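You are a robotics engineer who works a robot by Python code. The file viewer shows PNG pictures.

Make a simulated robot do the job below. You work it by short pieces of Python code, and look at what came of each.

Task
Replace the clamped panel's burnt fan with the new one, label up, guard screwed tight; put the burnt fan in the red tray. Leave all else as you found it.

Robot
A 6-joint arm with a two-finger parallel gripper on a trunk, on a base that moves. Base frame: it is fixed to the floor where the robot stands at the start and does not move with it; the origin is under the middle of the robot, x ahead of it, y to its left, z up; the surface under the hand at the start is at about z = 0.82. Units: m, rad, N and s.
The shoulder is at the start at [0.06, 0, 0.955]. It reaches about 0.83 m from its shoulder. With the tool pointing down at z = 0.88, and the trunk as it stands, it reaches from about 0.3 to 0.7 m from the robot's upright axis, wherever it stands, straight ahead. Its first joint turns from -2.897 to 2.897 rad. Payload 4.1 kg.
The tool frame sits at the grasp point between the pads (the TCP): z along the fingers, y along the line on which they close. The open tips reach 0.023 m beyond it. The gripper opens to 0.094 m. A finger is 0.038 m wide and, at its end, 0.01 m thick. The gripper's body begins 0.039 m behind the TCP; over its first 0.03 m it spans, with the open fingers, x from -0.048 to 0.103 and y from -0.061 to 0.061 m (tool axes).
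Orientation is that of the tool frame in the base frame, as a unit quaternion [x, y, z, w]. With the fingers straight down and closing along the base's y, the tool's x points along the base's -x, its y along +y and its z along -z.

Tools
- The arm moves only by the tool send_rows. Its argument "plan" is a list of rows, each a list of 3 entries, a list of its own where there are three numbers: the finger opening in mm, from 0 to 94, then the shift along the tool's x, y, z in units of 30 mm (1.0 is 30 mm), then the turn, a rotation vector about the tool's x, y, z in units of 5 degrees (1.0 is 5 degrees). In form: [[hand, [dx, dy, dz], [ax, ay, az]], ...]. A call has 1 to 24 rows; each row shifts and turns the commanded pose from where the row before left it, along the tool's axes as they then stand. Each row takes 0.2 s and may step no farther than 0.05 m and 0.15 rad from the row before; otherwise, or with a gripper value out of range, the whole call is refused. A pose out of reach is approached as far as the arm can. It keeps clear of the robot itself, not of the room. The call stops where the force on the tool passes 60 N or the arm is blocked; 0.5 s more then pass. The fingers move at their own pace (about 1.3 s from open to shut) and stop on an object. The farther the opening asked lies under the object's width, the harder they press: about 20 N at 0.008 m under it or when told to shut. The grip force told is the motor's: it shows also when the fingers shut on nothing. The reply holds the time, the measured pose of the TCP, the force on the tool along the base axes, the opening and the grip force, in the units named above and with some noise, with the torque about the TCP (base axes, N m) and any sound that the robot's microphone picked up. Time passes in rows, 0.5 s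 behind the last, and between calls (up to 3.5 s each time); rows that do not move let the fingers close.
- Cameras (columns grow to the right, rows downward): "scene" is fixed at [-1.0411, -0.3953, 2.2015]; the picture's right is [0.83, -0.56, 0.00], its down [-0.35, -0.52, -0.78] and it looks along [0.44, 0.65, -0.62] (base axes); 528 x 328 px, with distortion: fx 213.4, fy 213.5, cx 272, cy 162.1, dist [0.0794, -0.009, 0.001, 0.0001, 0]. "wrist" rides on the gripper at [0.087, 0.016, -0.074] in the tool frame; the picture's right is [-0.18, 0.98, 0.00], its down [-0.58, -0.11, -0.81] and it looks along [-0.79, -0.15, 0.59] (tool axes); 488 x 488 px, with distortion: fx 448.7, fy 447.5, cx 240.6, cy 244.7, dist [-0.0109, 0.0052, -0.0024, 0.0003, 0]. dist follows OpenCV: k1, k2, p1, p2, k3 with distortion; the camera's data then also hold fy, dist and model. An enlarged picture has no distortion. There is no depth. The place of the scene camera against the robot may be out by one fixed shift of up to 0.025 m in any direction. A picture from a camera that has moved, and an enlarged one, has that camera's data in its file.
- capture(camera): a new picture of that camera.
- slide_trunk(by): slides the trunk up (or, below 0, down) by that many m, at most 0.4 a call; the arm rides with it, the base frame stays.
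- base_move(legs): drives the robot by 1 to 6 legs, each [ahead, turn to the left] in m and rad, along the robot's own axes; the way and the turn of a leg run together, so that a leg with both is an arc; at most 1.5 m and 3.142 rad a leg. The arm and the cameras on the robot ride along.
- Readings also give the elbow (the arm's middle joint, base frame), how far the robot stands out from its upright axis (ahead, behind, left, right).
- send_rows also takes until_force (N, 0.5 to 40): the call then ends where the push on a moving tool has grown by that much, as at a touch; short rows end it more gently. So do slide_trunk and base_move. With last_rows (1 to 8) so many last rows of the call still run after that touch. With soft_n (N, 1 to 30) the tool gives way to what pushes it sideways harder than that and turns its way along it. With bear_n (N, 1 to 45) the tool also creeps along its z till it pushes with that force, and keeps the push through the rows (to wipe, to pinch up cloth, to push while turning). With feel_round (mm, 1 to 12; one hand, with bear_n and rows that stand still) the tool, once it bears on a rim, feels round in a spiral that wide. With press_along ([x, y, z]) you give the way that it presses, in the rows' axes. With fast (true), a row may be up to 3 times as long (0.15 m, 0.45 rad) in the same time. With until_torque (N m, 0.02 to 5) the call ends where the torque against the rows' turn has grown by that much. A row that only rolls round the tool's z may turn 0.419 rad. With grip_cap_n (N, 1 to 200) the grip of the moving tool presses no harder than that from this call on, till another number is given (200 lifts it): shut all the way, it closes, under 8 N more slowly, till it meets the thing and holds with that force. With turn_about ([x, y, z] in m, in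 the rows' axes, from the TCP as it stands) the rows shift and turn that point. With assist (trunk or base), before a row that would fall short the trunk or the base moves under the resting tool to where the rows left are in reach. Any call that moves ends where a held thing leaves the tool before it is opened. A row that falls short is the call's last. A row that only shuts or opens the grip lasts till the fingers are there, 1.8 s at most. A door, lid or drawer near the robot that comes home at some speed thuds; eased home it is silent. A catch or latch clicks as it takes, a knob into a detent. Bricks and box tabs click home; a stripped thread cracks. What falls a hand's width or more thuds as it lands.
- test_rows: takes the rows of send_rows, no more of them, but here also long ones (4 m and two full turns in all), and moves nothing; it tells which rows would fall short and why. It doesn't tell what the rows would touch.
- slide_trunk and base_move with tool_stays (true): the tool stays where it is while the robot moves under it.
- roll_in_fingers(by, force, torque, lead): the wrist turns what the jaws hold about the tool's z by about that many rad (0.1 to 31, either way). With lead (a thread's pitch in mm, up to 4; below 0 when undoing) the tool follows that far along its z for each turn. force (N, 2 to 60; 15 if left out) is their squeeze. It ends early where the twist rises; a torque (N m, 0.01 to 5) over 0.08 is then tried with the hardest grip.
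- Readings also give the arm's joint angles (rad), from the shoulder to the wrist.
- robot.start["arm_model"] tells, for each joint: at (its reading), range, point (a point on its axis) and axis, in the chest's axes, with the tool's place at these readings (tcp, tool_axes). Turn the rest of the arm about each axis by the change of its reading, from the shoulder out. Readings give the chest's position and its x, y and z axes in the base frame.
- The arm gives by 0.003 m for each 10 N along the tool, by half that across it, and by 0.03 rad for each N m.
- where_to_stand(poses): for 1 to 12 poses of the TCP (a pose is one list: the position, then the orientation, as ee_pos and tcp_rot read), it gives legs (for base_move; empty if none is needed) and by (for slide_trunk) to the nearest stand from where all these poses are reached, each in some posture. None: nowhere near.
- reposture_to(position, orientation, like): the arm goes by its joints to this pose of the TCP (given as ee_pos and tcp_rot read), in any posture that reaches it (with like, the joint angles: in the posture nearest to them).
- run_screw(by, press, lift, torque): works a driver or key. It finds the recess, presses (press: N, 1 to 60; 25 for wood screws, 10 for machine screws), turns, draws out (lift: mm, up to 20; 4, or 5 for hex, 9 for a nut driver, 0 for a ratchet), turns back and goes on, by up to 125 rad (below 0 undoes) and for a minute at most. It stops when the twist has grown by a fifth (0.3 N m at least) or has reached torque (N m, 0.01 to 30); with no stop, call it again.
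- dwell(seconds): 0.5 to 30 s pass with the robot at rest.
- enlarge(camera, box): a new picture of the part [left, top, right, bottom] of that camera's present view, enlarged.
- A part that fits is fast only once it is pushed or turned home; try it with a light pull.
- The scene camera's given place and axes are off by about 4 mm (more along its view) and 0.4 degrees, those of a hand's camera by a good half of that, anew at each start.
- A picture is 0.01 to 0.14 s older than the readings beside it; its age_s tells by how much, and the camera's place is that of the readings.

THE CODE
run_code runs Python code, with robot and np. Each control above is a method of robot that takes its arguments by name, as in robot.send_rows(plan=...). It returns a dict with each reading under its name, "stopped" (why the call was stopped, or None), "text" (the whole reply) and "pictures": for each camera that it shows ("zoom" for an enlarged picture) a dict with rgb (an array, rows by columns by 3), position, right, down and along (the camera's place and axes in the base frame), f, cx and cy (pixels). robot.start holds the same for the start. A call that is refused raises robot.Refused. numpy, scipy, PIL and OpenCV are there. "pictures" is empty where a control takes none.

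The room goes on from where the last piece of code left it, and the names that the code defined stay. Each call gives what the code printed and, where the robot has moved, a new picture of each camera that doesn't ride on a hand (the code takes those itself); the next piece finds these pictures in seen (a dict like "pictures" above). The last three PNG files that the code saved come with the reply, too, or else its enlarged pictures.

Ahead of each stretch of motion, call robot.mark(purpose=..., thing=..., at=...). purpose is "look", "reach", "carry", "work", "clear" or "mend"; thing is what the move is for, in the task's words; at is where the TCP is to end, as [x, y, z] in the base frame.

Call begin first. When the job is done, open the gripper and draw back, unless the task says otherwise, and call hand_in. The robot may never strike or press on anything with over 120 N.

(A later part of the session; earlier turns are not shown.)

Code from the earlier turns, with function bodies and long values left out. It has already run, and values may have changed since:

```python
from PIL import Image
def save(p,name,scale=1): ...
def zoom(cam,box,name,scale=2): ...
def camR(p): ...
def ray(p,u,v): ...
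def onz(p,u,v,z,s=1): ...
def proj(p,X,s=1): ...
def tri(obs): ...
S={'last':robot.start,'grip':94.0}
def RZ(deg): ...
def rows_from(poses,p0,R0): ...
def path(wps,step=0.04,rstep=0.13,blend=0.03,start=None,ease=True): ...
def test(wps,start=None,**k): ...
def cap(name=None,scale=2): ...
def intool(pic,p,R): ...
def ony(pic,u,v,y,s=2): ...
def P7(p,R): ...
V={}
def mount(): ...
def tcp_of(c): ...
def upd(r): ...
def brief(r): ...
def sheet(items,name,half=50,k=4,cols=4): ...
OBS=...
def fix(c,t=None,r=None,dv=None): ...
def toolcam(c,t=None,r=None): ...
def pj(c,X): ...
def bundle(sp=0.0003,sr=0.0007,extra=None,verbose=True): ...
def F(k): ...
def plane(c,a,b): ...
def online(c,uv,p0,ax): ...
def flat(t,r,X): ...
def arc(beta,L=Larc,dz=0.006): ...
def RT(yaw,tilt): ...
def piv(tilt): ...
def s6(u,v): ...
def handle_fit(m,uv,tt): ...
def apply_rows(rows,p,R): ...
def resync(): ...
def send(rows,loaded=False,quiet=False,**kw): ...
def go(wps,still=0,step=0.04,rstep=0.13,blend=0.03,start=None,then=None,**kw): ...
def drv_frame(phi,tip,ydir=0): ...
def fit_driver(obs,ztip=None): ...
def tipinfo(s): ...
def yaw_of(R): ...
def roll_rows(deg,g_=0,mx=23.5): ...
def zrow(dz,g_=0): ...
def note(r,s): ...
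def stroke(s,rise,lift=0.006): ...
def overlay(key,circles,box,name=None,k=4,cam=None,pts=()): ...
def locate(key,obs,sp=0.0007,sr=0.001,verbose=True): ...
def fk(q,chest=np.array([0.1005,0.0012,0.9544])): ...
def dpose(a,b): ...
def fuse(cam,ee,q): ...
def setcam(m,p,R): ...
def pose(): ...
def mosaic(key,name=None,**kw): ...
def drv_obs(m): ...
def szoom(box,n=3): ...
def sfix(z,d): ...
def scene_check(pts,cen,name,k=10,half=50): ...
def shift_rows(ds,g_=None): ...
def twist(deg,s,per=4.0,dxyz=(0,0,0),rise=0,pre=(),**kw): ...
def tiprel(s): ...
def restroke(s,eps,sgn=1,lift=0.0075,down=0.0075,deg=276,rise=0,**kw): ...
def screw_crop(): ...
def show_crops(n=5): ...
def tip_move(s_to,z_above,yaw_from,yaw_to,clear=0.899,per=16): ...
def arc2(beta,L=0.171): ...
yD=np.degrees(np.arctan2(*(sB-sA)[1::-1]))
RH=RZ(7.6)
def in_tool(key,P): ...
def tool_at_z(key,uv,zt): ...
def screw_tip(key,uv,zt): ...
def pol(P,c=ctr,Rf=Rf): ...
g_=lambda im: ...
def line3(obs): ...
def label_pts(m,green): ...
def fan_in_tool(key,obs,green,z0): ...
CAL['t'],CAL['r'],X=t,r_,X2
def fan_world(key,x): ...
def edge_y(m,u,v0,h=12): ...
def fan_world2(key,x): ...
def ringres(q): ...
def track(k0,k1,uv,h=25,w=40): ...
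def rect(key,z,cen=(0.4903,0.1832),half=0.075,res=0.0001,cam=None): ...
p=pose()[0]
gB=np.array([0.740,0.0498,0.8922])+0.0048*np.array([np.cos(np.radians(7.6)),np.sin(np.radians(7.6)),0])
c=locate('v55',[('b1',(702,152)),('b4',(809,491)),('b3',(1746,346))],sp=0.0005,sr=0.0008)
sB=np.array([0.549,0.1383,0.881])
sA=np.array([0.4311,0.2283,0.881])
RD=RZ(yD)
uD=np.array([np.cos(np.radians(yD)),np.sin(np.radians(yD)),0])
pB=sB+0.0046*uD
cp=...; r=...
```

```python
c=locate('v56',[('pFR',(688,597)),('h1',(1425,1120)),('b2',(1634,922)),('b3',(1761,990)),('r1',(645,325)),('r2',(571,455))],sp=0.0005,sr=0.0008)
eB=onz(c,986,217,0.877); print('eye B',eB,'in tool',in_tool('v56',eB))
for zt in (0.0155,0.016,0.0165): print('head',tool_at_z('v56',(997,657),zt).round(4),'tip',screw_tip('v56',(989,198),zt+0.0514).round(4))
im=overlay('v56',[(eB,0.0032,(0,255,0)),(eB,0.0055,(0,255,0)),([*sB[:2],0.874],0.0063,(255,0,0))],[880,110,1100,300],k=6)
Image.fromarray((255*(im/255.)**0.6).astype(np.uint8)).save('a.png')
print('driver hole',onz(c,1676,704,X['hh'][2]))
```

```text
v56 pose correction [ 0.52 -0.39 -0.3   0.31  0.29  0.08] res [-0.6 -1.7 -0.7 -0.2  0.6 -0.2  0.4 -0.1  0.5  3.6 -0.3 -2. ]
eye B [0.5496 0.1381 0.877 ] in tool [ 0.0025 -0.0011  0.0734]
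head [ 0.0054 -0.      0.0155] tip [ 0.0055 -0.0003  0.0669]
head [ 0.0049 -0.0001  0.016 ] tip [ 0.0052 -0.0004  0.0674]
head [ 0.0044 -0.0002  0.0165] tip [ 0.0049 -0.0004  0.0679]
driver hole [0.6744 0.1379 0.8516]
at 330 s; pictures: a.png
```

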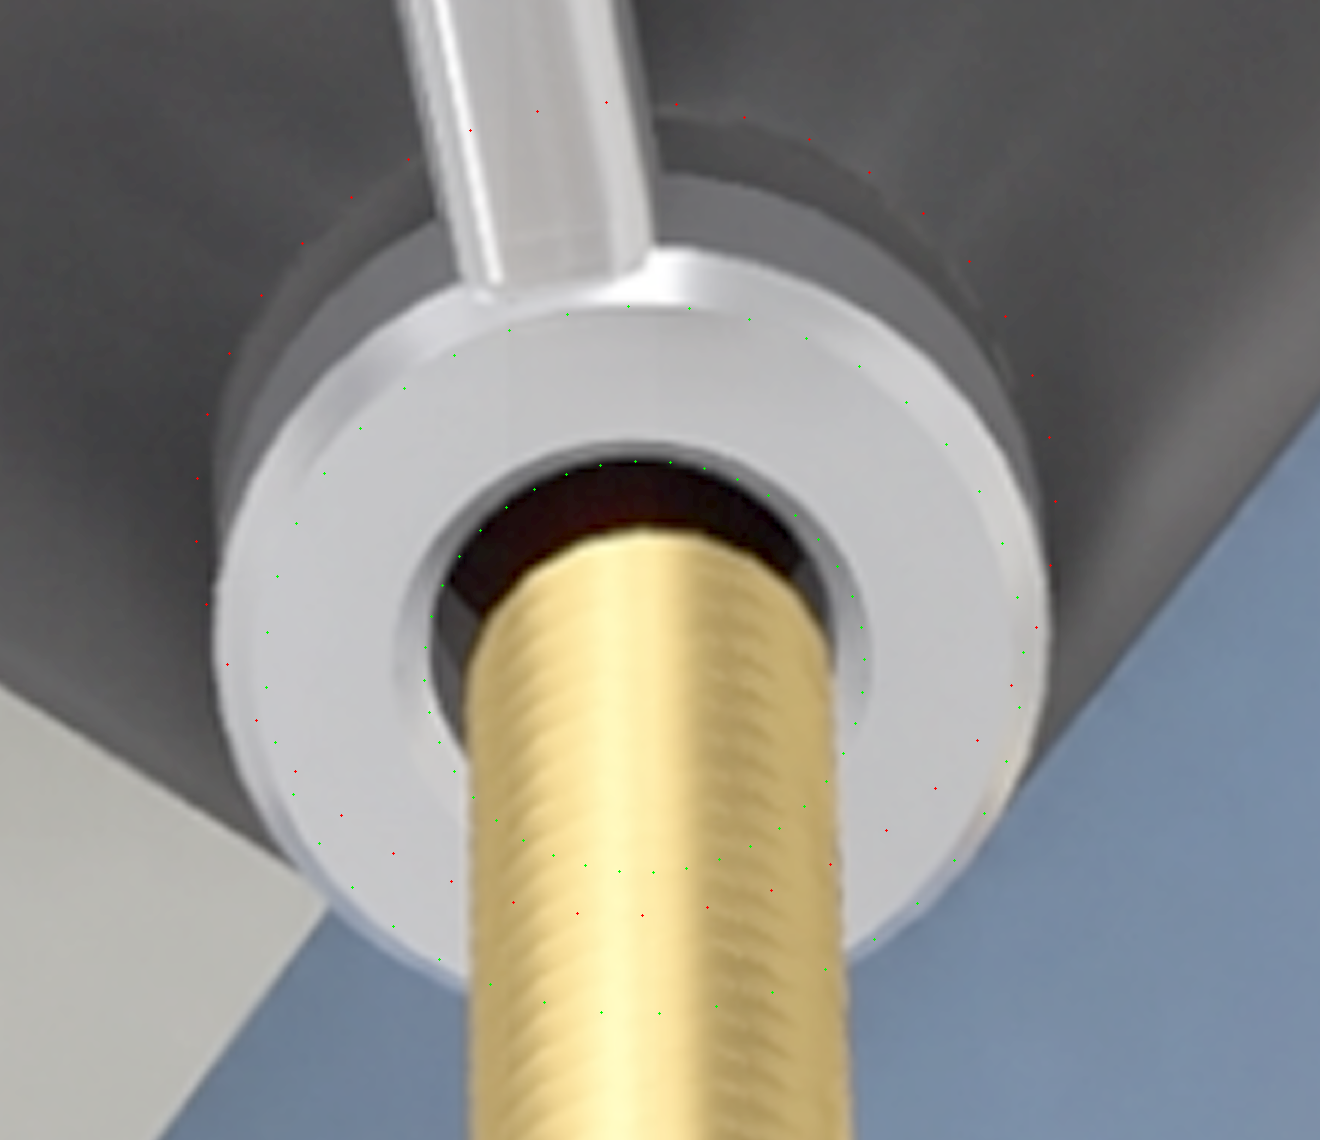

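```python
d=np.array([-0.0023,-0.0008,0])
rows=[[0.0,[float(d[0]*0.7/0.03),float(d[1]*0.7/0.03),0.001/0.03],[0,0,0]],[0.0,[float(d[0]*0.3/0.03),float(d[1]*0.3/0.03),0.002/0.03],[0,0,0]]]+[[0.0,[0,0,0.0018/0.03],[0,0,0]]]*6
r=send(rows,loaded=True,until_force=3)
m=mosaic('v57',rows=2); print(pose()[0])
Image.fromarray((255*(m['rgb'][0:760,500:1500]/255.)**0.7).astype(np.uint8)).resize((1500,1140)).save('a.png')
```

```text
t 332.3 pos [0.5547 0.1337 0.9343] z [ 0.      0.0029 -1.    ] yaw -37.23 F [1.1, 0.1, -0.6] M [0.03, -0.01, -0.03] w 0.008 gf 19.8 stop None
[0.5547 0.1337 0.9343]
at 332 s; pictures: scene, a.png
```

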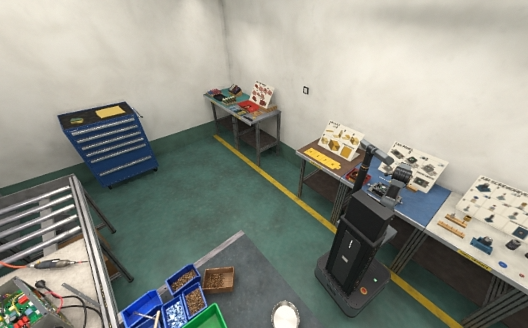

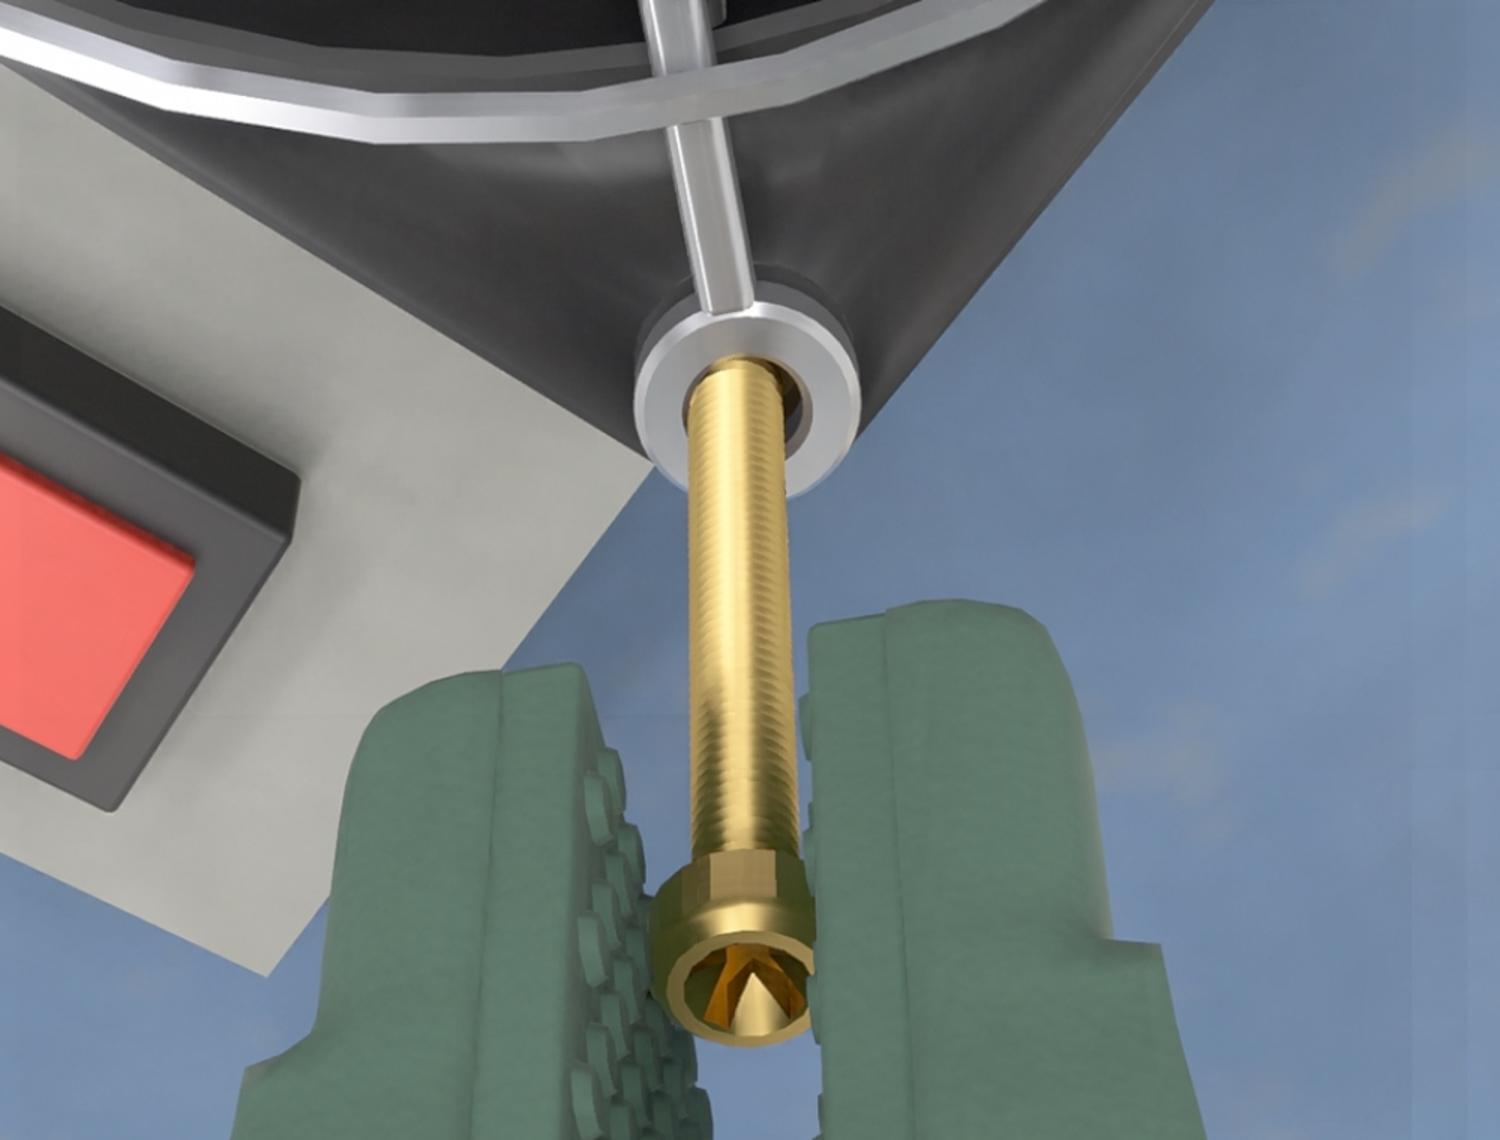

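```python
rows=shift_rows([[-0.0006,0.0006,-0.004],[-0.0004,0.0004,-0.005]]+[[0,0,-0.005]]*3+[[0,0,-0.003],[0,0,-0.002],[0,0,-0.002],[0,0,-0.0015],[0,0,-0.001],[0,0,-0.001]],0)
r=send(rows,loaded=True,until_force=3)
m=mosaic('v58',rows=2); print(pose()[0])
Image.fromarray((255*(m['rgb'][0:976,300:1700]/255.)**0.7).astype(np.uint8)).save('a.png')
```

```text
t 335.3 pos [0.5543 0.1347 0.9003] z [-0.0016  0.0024 -1.    ] yaw -37.25 F [-1.1, -0.1, 0.0] M [0.0, 0.01, 0.0] w 0.008 gf 19.4 stop stopped in row 11: the force on the tool changed by as much as was asked; the commanded pose now lies on the row's line, as far along as the tool got
   > stopped in row 11: the force on the tool changed by as much as was asked; the commanded pose now lies on the row's line, as far along as the tool got
[0.5543 0.1347 0.9003]
at 335 s; pictures: scene, a.png
```

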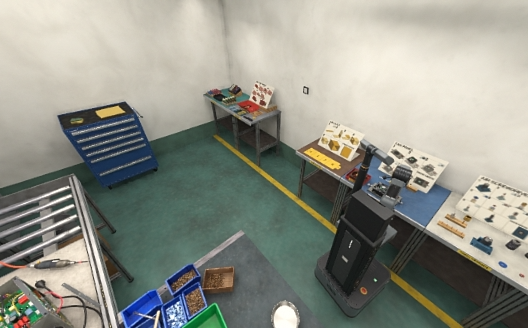

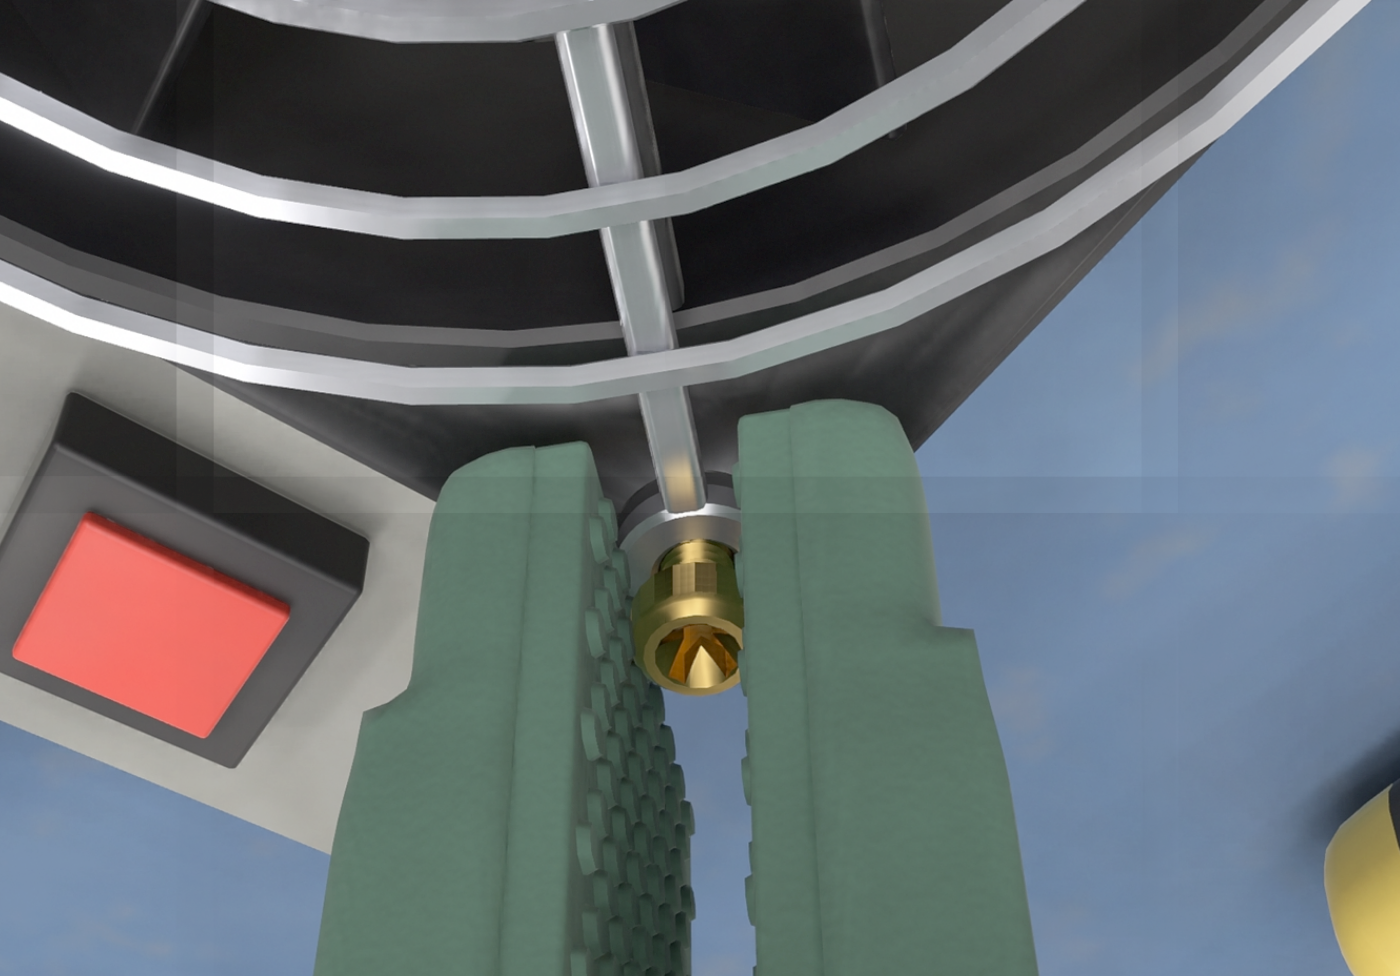

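```python
p=pose()[0]
robot.mark(purpose='clear',thing='guard screw',at=[float(p[0]),float(p[1]),0.923])
r=send([[20.0,[0,0,0],[0,0,0]]]+shift_rows([[0,0,0.008],[0,0,0.015]],20),loaded=True)
m=mosaic('v59'); print(pose()[0])
Image.fromarray((255*(np.hstack([V['v27']['rgb'][0:900,500:1450],m['rgb'][0:900,500:1450]])/255.)**0.7).astype(np.uint8)).save('a.png')
print(OBS['v27'])
ob=[(n,track('v27','v59',uv,h=14,w=35)) for n,uv in OBS['v27'].items()]; print(ob)
```

```text
t 336.8 pos [0.553  0.1335 0.9245] z [-0.0007  0.0026 -1.    ] yaw -37.24 F [-0.2, -0.1, -0.1] M [0.0, -0.02, 0.01] w 0.0201 gf 0.2 stop None
[0.553  0.1335 0.9245]
{'r1': (624, 466), 'r2': (544, 595), 'b2': (1689, 1060), 'b3': (1820, 1124), 'h2': (1648, 1148)}
[('r1', ((630, 448), 0.996)), ('r2', ((550, 578), 0.998)), ('b2', ((1692, 1048), 0.992)), ('b3', ((1823, 1112), 0.986)), ('h2', ((1671, 1133), 0.448))]
at 337 s; pictures: scene, a.png
```

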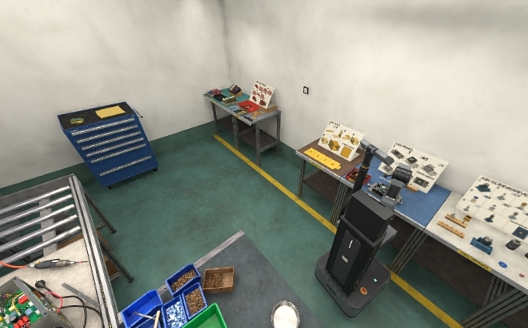

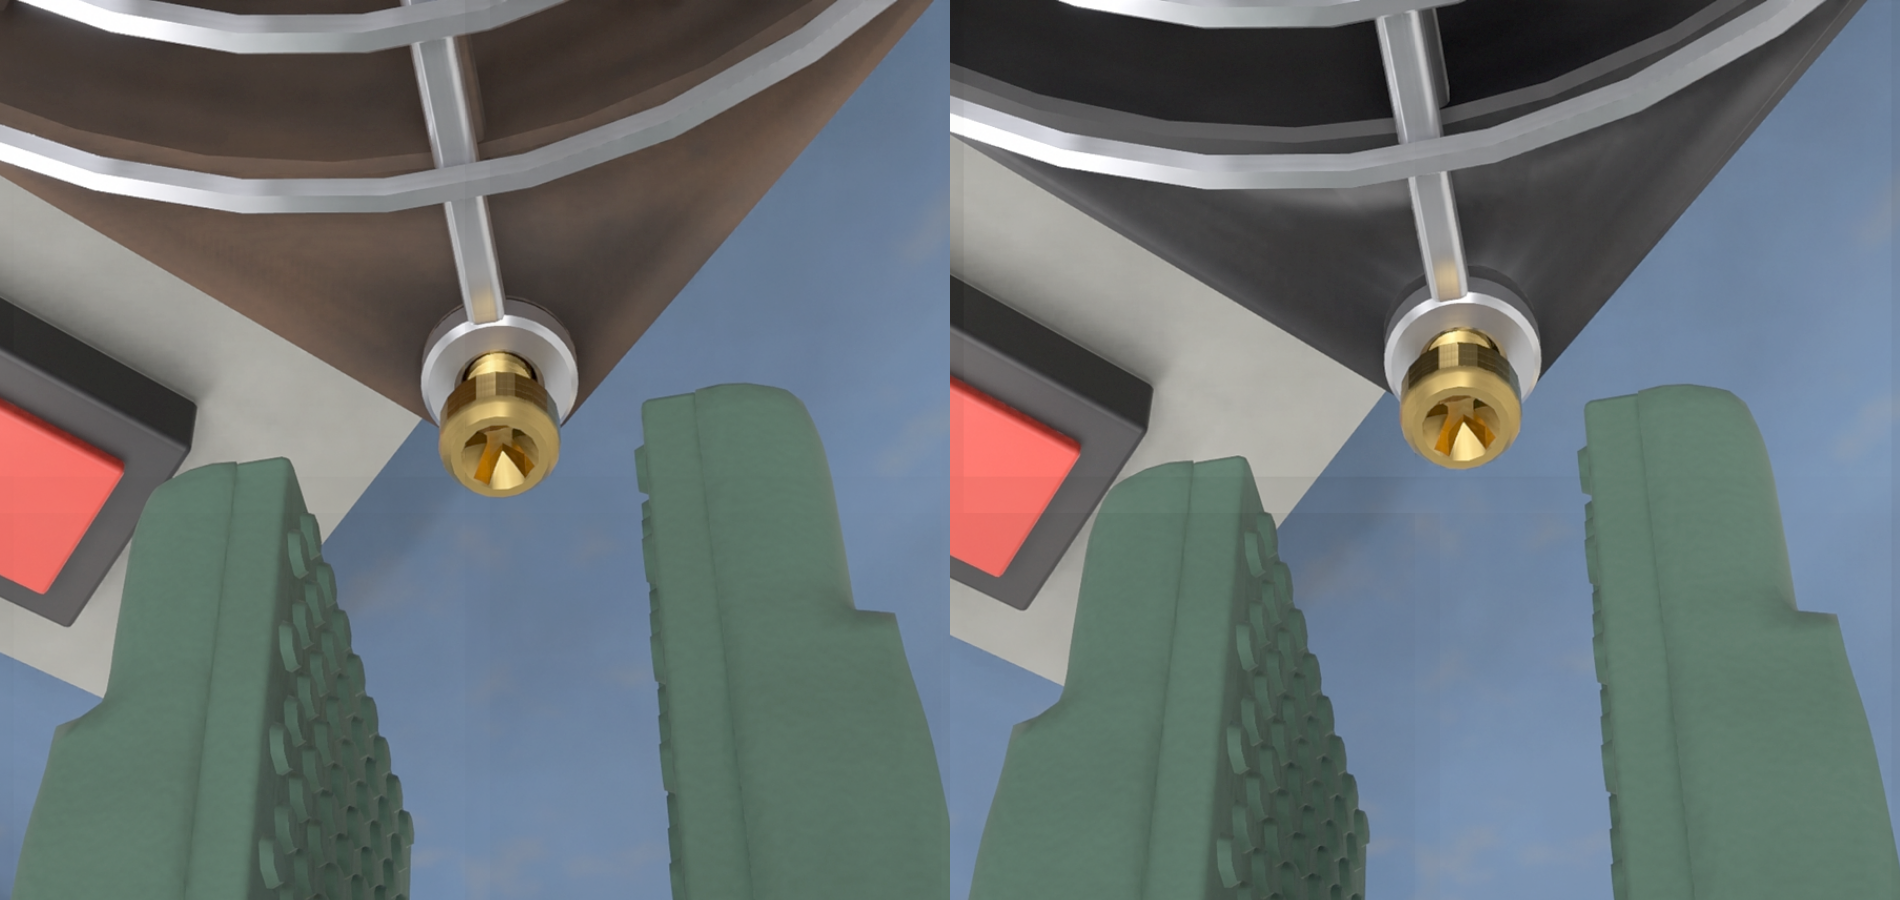

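```python
c=locate('v59',[(n,t[0]) for n,t in ob[:4]],sp=0.0005,sr=0.0008)
hB27=(999,457); e=track('v27','v59',hB27,h=50,w=45); print(e,'head B now',onz(c,*e[0],0.8847),'before',onz(F('v27'),*hB27,0.8847))
uH=np.array([np.cos(np.radians(7.6)),np.sin(np.radians(7.6)),0])
gA=np.array([0.7347,0.0894,0.8927])-0.0058*uH
robot.mark(purpose='reach',thing='guard screw',at=[float(x) for x in gA])
cp=S['cmd'][0]
r=go([(cp+[0.004,-0.001,0.012],RD,20),(np.array([gA[0],gA[1],0.935]),RH,20),(gA+[0,0,0.012],RH,20)],blend=0.015)
m=mosaic('v60',rows=2)
r=go([(gA,RH,20)],step=0.008,then=0)
print(pose()[0])
assert 0.005<r['grip_width']<0.011
pA=sA-0.0056*uD; pA[2]=0.9495
robot.mark(purpose='carry',thing='guard screw',at=[float(pA[0]),float(pA[1]),0.901])
r=send(shift_rows([[0,0,0.004],[0,0,0.008],[0,0,0.01],[0,0,0.01]],0),loaded=True,until_force=4)
if not r['stopped']:
    cp=S['cmd'][0]
    r=go([(np.array([cp[0]-0.015,cp[1]+0.007,0.978]),RH,0),(np.array([pA[0],pA[1],0.978]),RD,0),(pA,RD,0)],blend=0.018)
m=mosaic('v61','a.png'); print(pose()[0])
```

```text
v59 pose correction [ 0.2   0.09 -0.04  0.11 -0.09  0.07] res [ 0.4  1.2 -0.4 -1.2 -0.4 -1.   0.5  0.9]
((1010, 428), 0.981) head B now [0.5497 0.1377 0.8847] before [0.55   0.1377 0.8847]
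t 339.1 pos [0.7276 0.0877 0.9055] z [ 0.003  -0.0022 -1.    ] yaw 7.37 F [-1.2, -0.3, 0.8] M [-0.03, 0.01, -0.02] w 0.0201 gf 0.0 stop None
t 340.8 pos [0.729  0.0894 0.8924] z [ 0.0016 -0.0032 -1.    ] yaw 7.82 F [0.1, 0.7, 0.4] M [-0.02, 0.0, -0.02] w 0.0079 gf 20.0 stop None
[0.729  0.0894 0.8924]
t 342.5 pos [0.7284 0.0897 0.9241] z [ 0.0014 -0.003  -1.    ] yaw 7.79 F [0.7, -0.3, -0.2] M [0.02, -0.02, 0.0] w 0.0078 gf 19.9 stop None
t 345.3 pos [0.4261 0.2319 0.9499] z [-0.0017  0.0012 -1.    ] yaw -37.68 F [0.7, -0.7, 0.6] M [0.01, -0.06, -0.01] w 0.0078 gf 19.7 stop None
[0.4261 0.2319 0.9499]
at 345 s; pictures: scene, a.png
```

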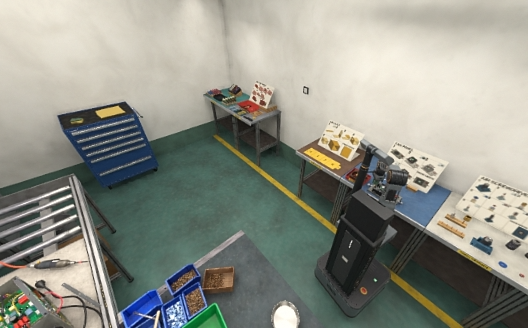

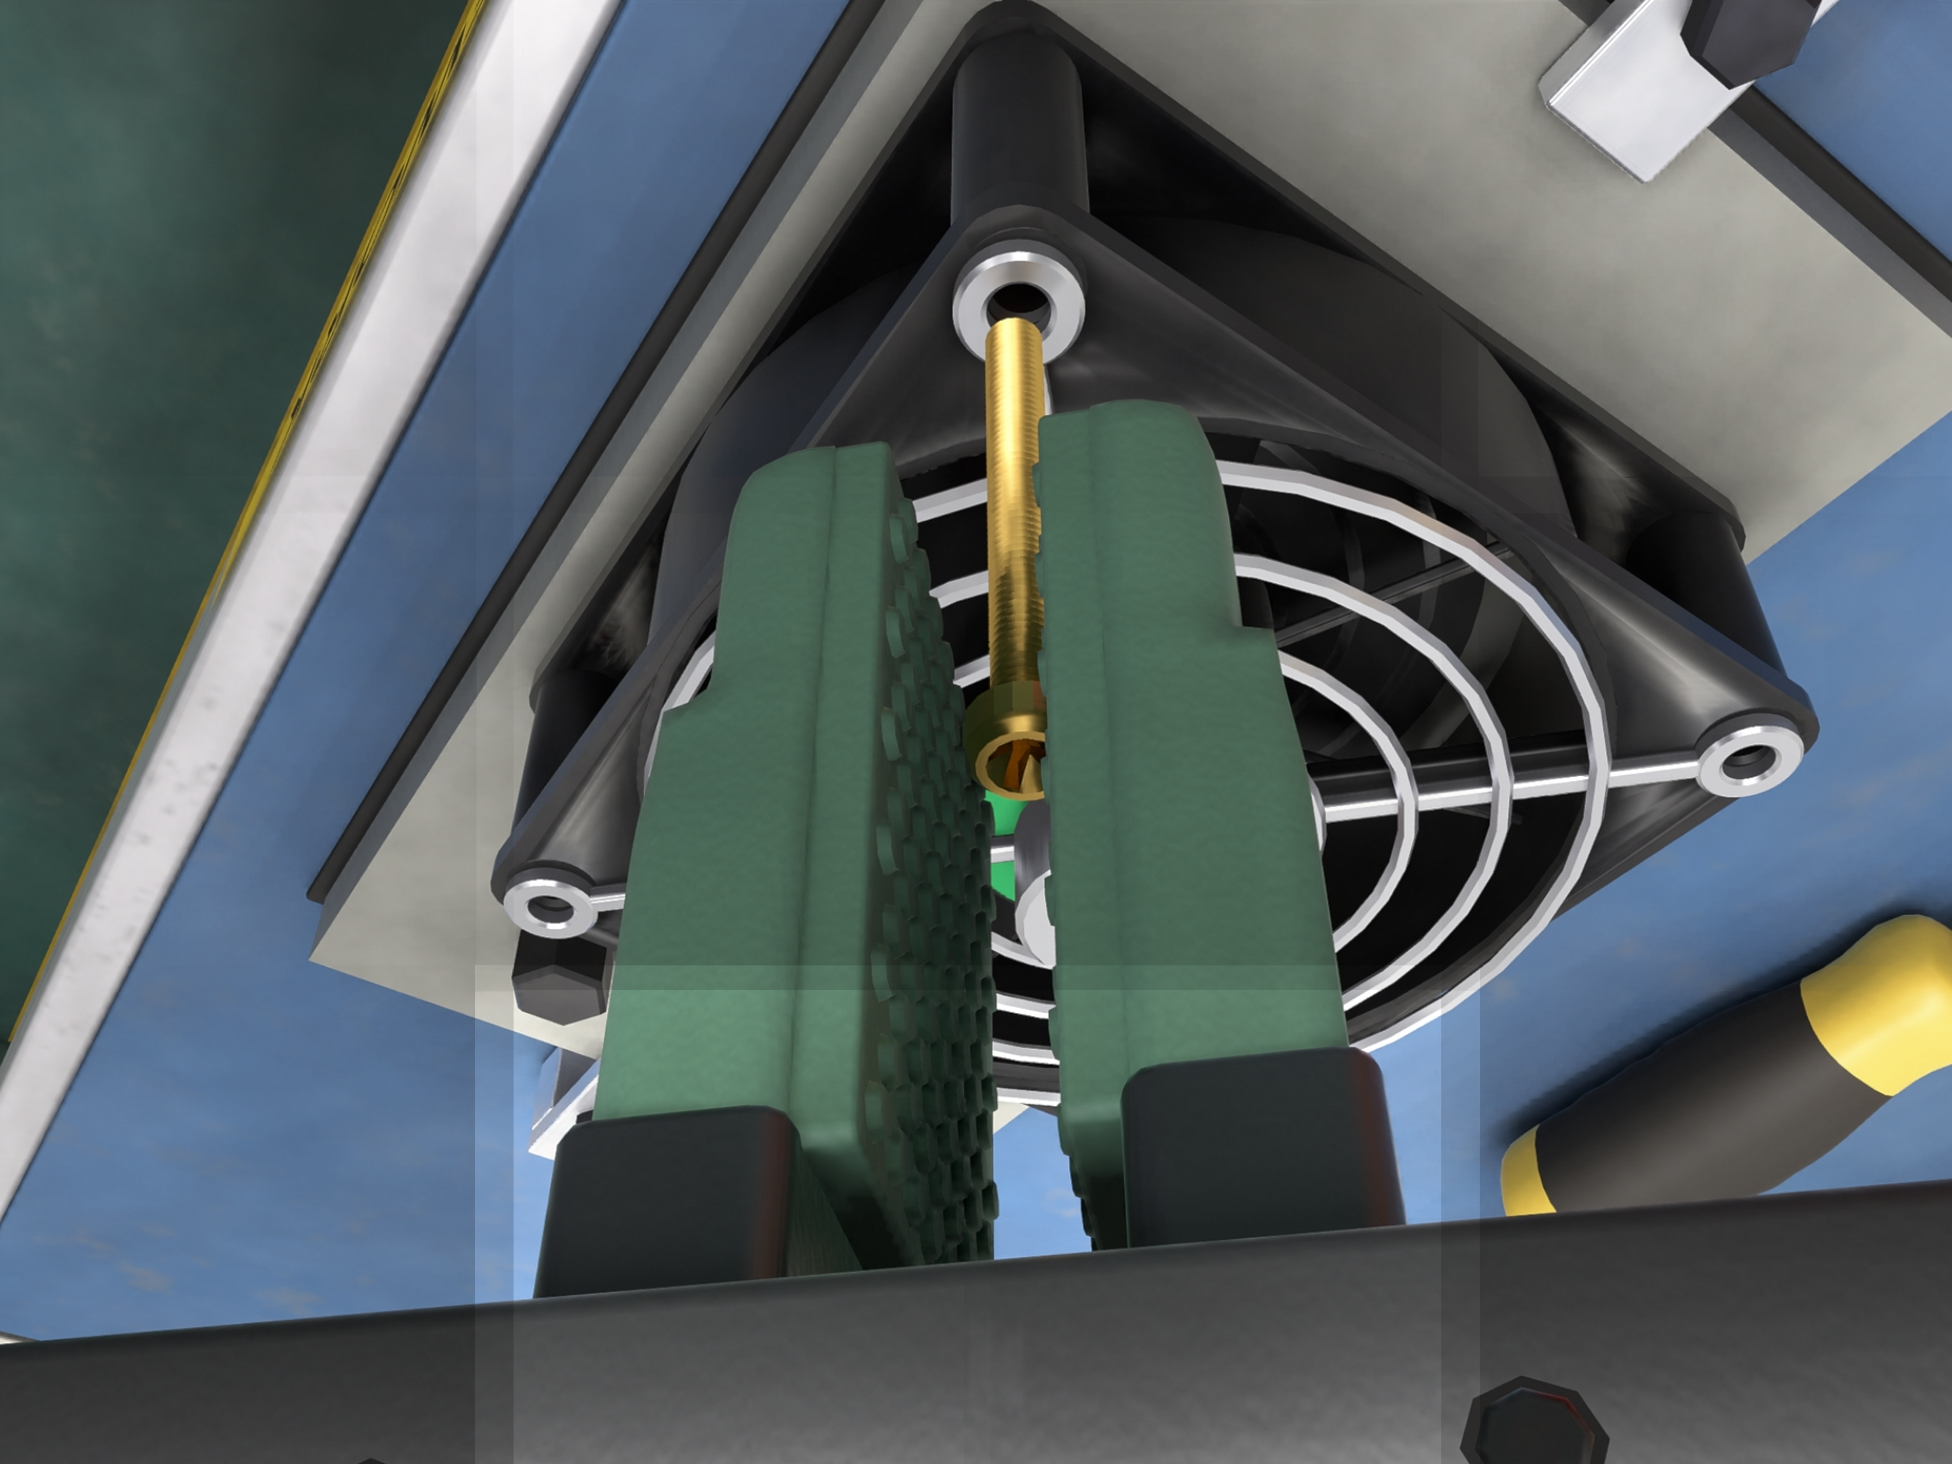

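```python
print(OBS['v34'])
c=F('v61'); print([ (n,pj(c,X[n]).round(0)) for n in ['c1','c2','eFL','eNR']])
c=locate('v61',[('c1',(1646,183))],sp=0.0004,sr=0.0006)
eA=onz(c,1018,312,0.877); print('eye A',eA,'in tool',in_tool('v61',eA), 'FL',onz(c,1751,762,0.877),'NR',onz(c,551,909,0.877))
for zt in (0.016,0.0165,0.017): print('head',tool_at_z('v61',(1023,765),zt).round(4),'tip',screw_tip('v61',(1014,317),zt+0.0514).round(4))
im=overlay('v61',[(eA,0.0032,(0,255,0)),(eA,0.0055,(0,255,0)),([*sA[:2],0.874],0.0063,(255,0,0))],[910,200,1130,390],k=6)
Image.fromarray((255*(im/255.)**0.6).astype(np.uint8)).save('a.png')
print(S['cmd'][0],pose()[0])
```

```text
{'eFL': (1835, 951), 'c1': (1732, 335)}
[('c1', array([1645.,  181.])), ('c2', array([1979., -140.])), ('eFL', array([1751.,  762.])), ('eNR', array([548., 907.]))]
v61 pose correction [-0.17  0.05 -0.12  0.    0.06  0.02] res [-0.1 -0.1]
eye A [0.4312 0.2281 0.877 ] in tool [-0.0067  0.0002  0.0728] FL [0.535  0.2422 0.877 ] NR [0.4453 0.1245 0.877 ]
head [-0.0057 -0.0001  0.016 ] tip [-0.0061 -0.0001  0.0674]
head [-0.0063 -0.0001  0.0165] tip [-0.0064 -0.0002  0.0679]
head [-0.0068 -0.0002  0.017 ] tip [-0.0067 -0.0002  0.0684]
[0.4265 0.2318 0.9496] [0.4261 0.2319 0.9499]
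at 345 s; pictures: a.png
```

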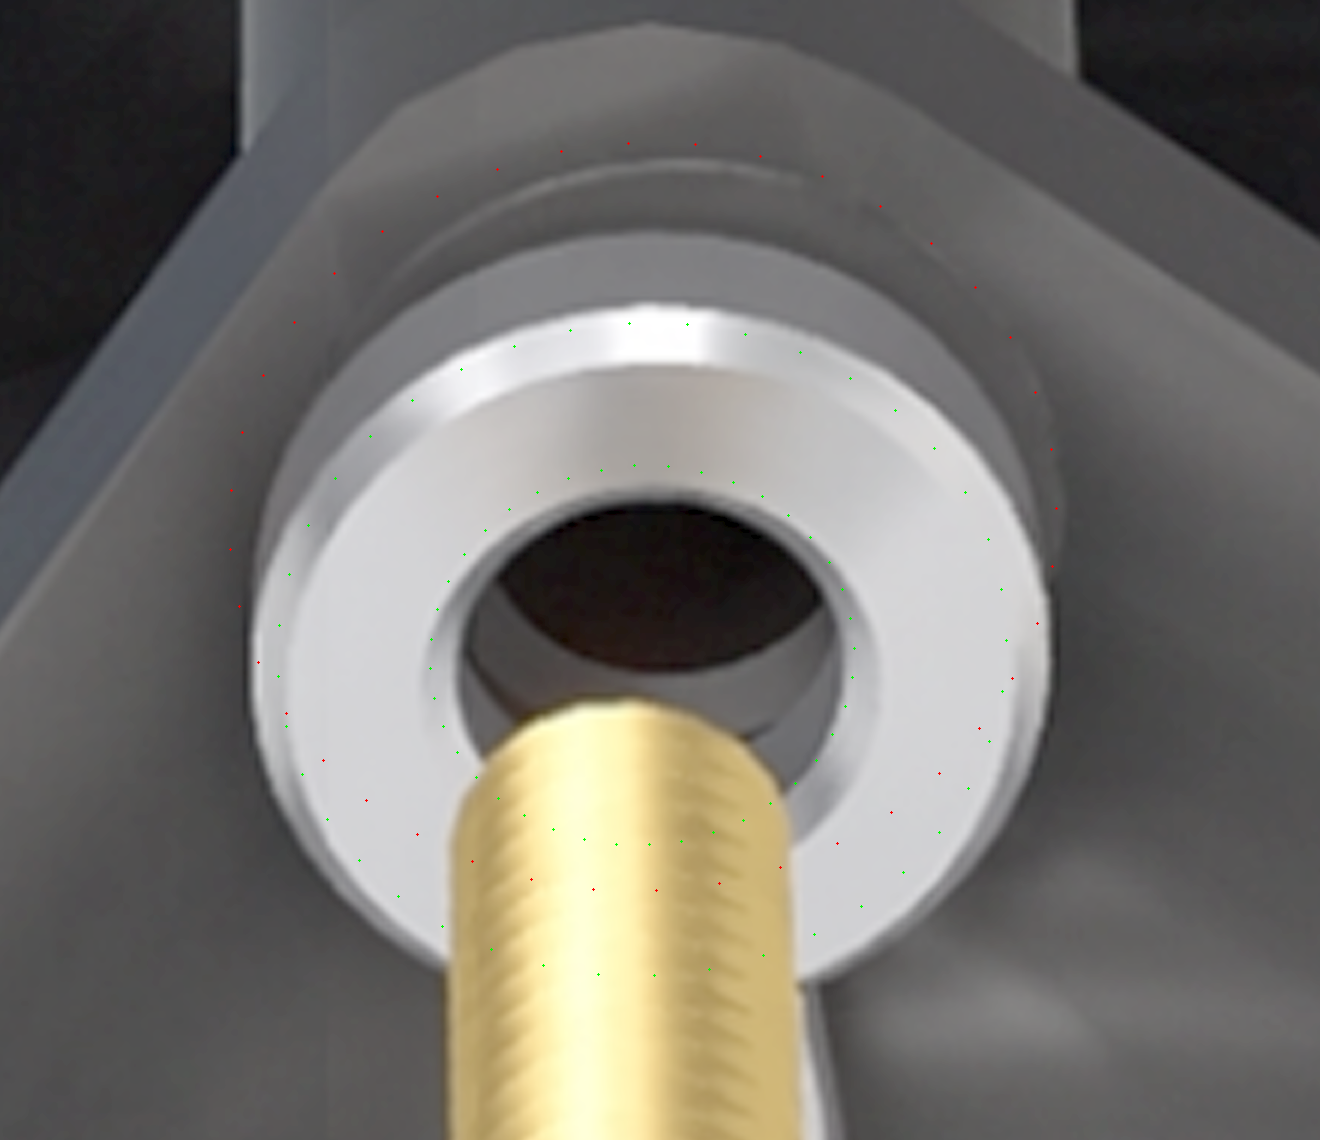

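```python
rows=[[0.0,[0,0.0002/0.03,0.001/0.03],[0,0,0]]]+[[0.0,[0,0,0.0018/0.03],[0,0,0]]]*6
rows+=shift_rows([[0,0,-0.004]]+[[0,0,-0.005]]*5+[[0,0,-0.003],[0,0,-0.002],[0,0,-0.0015],[0,0,-0.001],[0,0,-0.001]],0)
r=send(rows,loaded=True,until_force=3)
m=mosaic('v62',rows=2); print(pose()[0])
Image.fromarray((255*(m['rgb'][0:976,300:1700]/255.)**0.7).astype(np.uint8)).save('a.png')
```

```text
t 349.5 pos [0.4268 0.2322 0.9017] z [-0.0015  0.0016 -1.    ] yaw -37.59 F [0.5, 0.7, -0.5] M [-0.01, -0.05, 0.01] w 0.0078 gf 20.1 stop stopped in row 18: the force on the tool changed by as much as was asked; the commanded pose now lies on the row's line, as far along as the tool got
   > stopped in row 18: the force on the tool changed by as much as was asked; the commanded pose now lies on the row's line, as far along as the tool got
[0.4268 0.2322 0.9017]
at 350 s; pictures: scene, a.png
```

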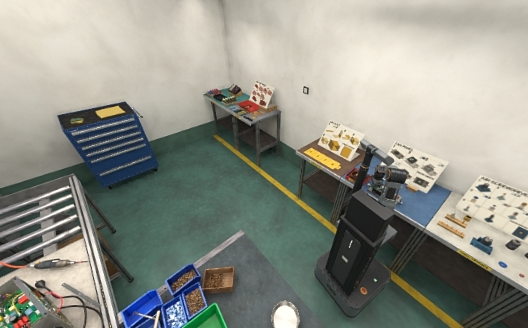

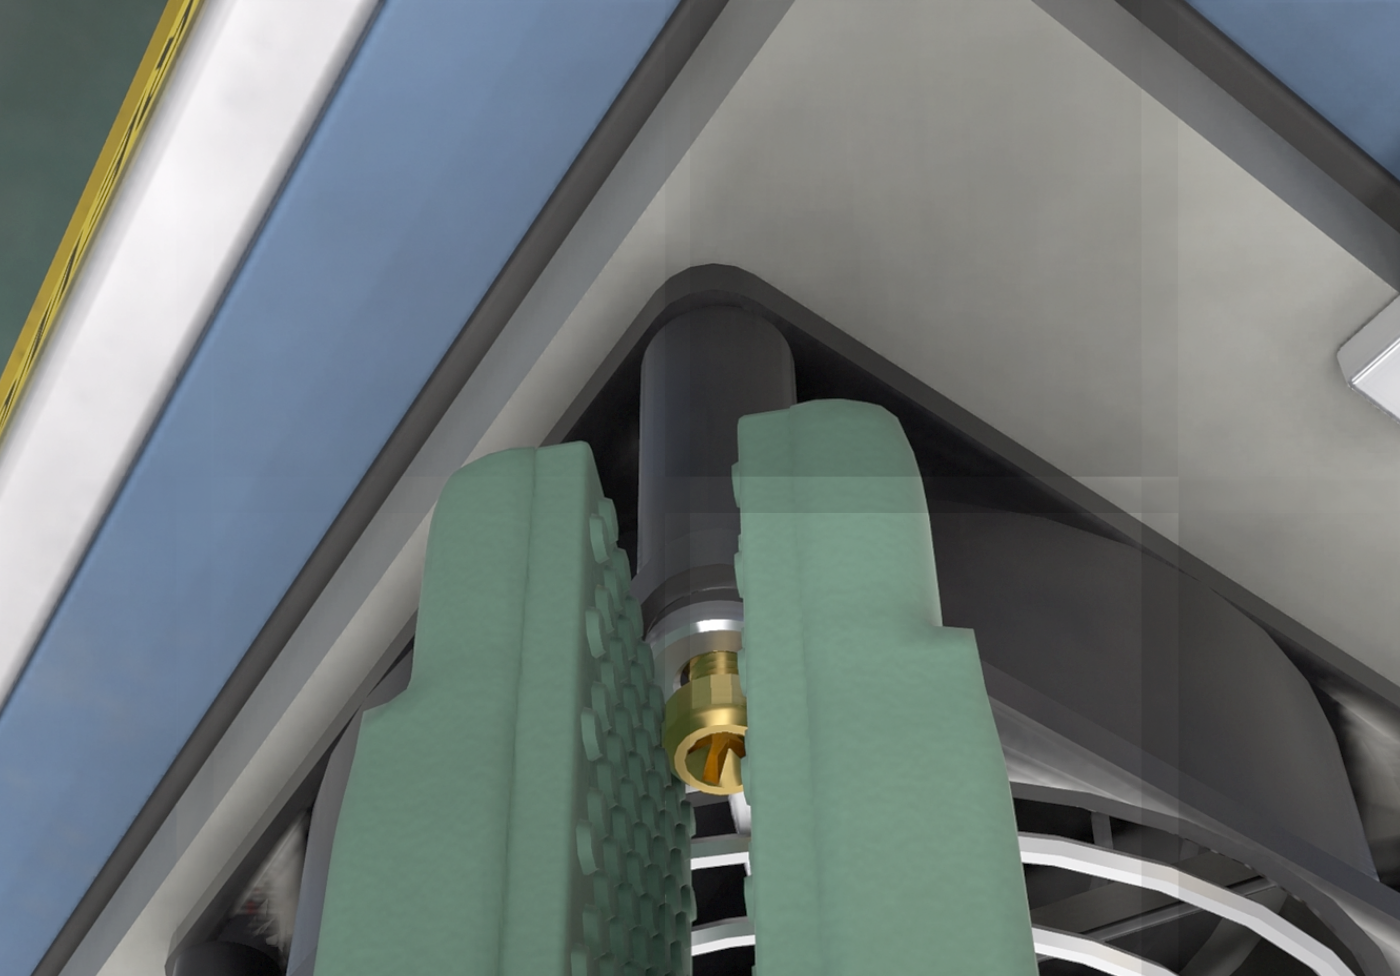

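```python
p=pose()[0]
robot.mark(purpose='clear',thing='guard screw',at=[float(p[0]),float(p[1]),0.923])
r=send([[20.0,[0,0,0],[0,0,0]]]+shift_rows([[0,0,0.007],[0,0,0.013]],20),loaded=True)
m=mosaic('v63'); print(pose()[0])
Image.fromarray((255*(np.hstack([V['v34']['rgb'][0:900,550:1500],m['rgb'][0:900,550:1500]])/255.)**0.7).astype(np.uint8)).save('a.png')
ob=[(n,track('v34','v63',uv,h=14,w=45)) for n,uv in OBS['v34'].items()]; print(ob)
```

```text
t 351.0 pos [0.4273 0.2318 0.9226] z [-0.0021  0.0008 -1.    ] yaw -37.53 F [0.2, -0.1, -0.3] M [-0.02, 0.03, 0.01] w 0.0201 gf 0.1 stop None
[0.4273 0.2318 0.9226]
[('eFL', ((1808, 945), 0.855)), ('c1', ((1708, 322), 0.986))]
at 351 s; pictures: scene, a.png
```

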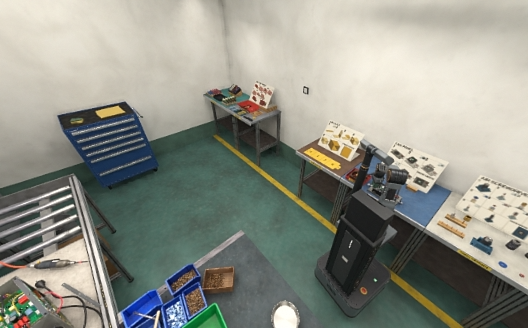

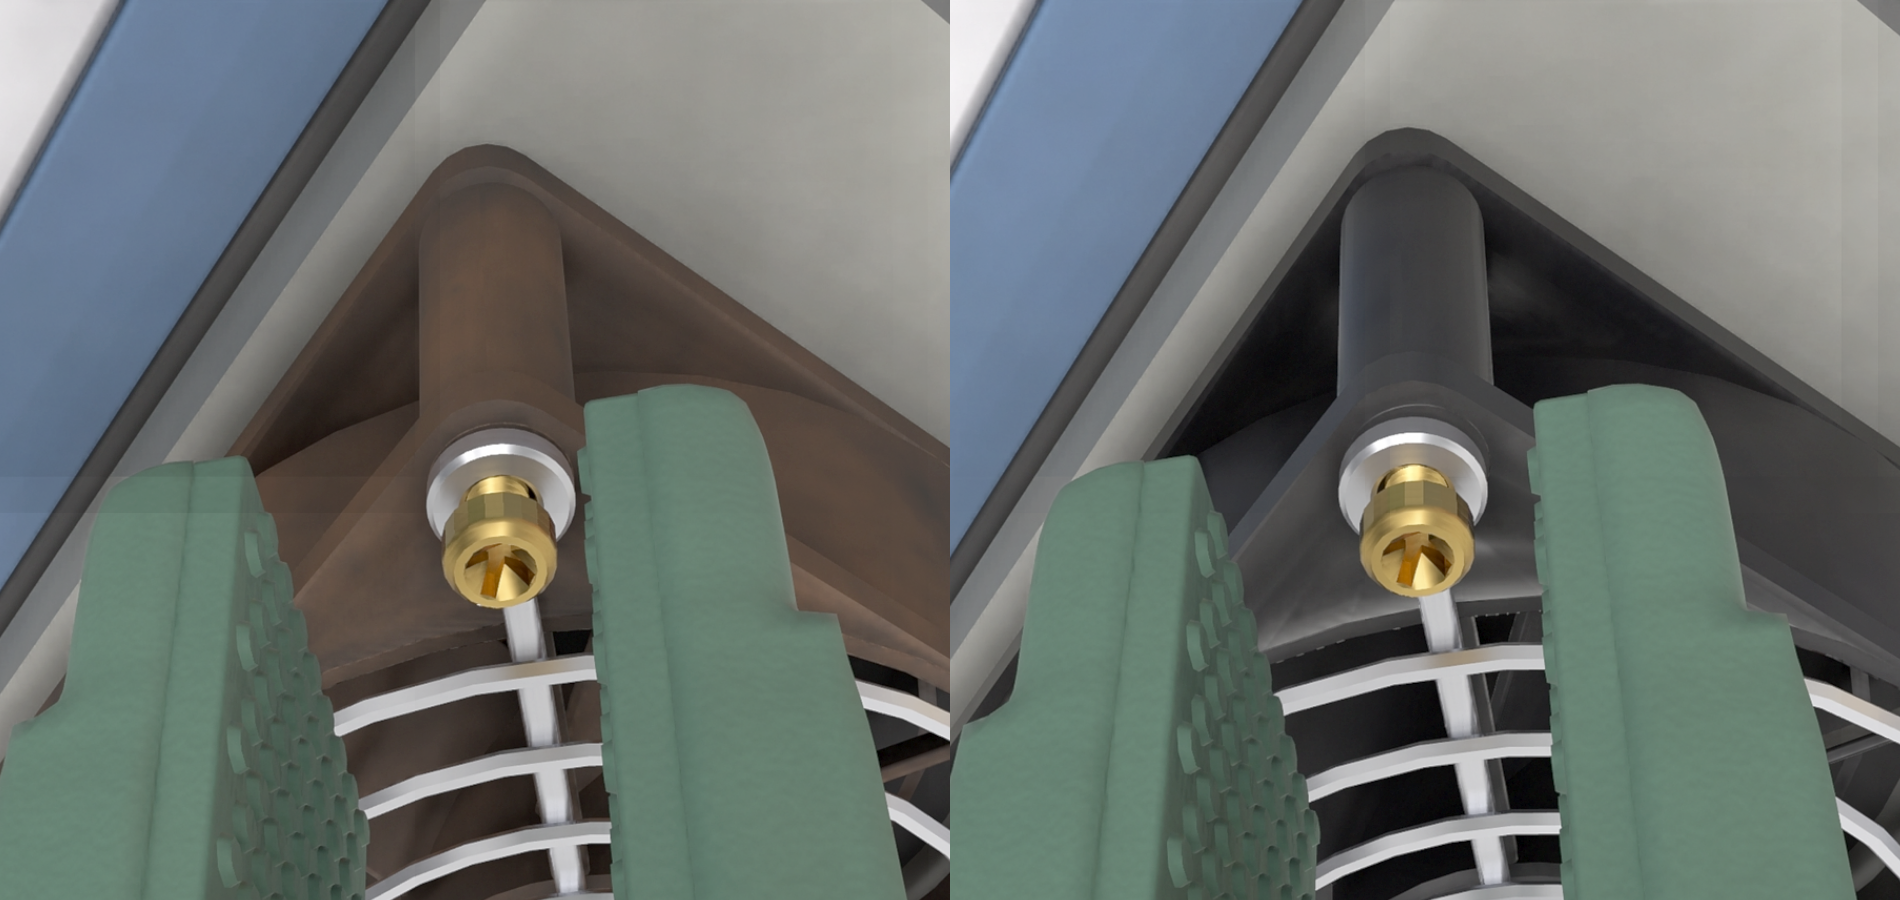

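```python
c=locate('v63',[('c1',(1708,322))],sp=0.0004,sr=0.0006)
print('head A now',onz(c,1017,562,0.8847),'before',onz(F('v34'),1050,572,0.8847))
headA=onz(c,1017,562,0.8847); headB=np.array([0.5497,0.1377,0.8847])
gD=np.array([0.6748,0.1545,0.8445])
robot.mark(purpose='reach',thing='screwdriver',at=[float(x) for x in gD])
cp=S['cmd'][0]
rows,_=path([(cp+[0.005,-0.002,0.018],RZ(-30),22),(np.array([0.56,0.19,0.945]),RZ(33),40),(np.array([gD[0],gD[1],0.925]),RZ(93),56),(np.array([gD[0],gD[1],0.895]),RZ(96.6),56)],0.04,0.145,0.015,S['cmd'])
print(len(rows)); r=send(rows)
m=mosaic('v64','a.png'); print(pose()[0])
```

```text
v63 pose correction [-0.05 -0.61  0.07 -0.11 -0.   -0.08] res [-0.3  0.2]
head A now [0.4317 0.2274 0.8847] before [0.4306 0.2281 0.8847]
18
t 355.3 pos [0.6744 0.1549 0.8947] z [-0.0037 -0.0006 -1.    ] yaw 96.98 F [-0.4, 0.0, -0.5] M [0.0, -0.01, -0.01] w 0.057 gf 0.0 stop None
[0.6744 0.1549 0.8947]
at 355 s; pictures: scene, a.png
```

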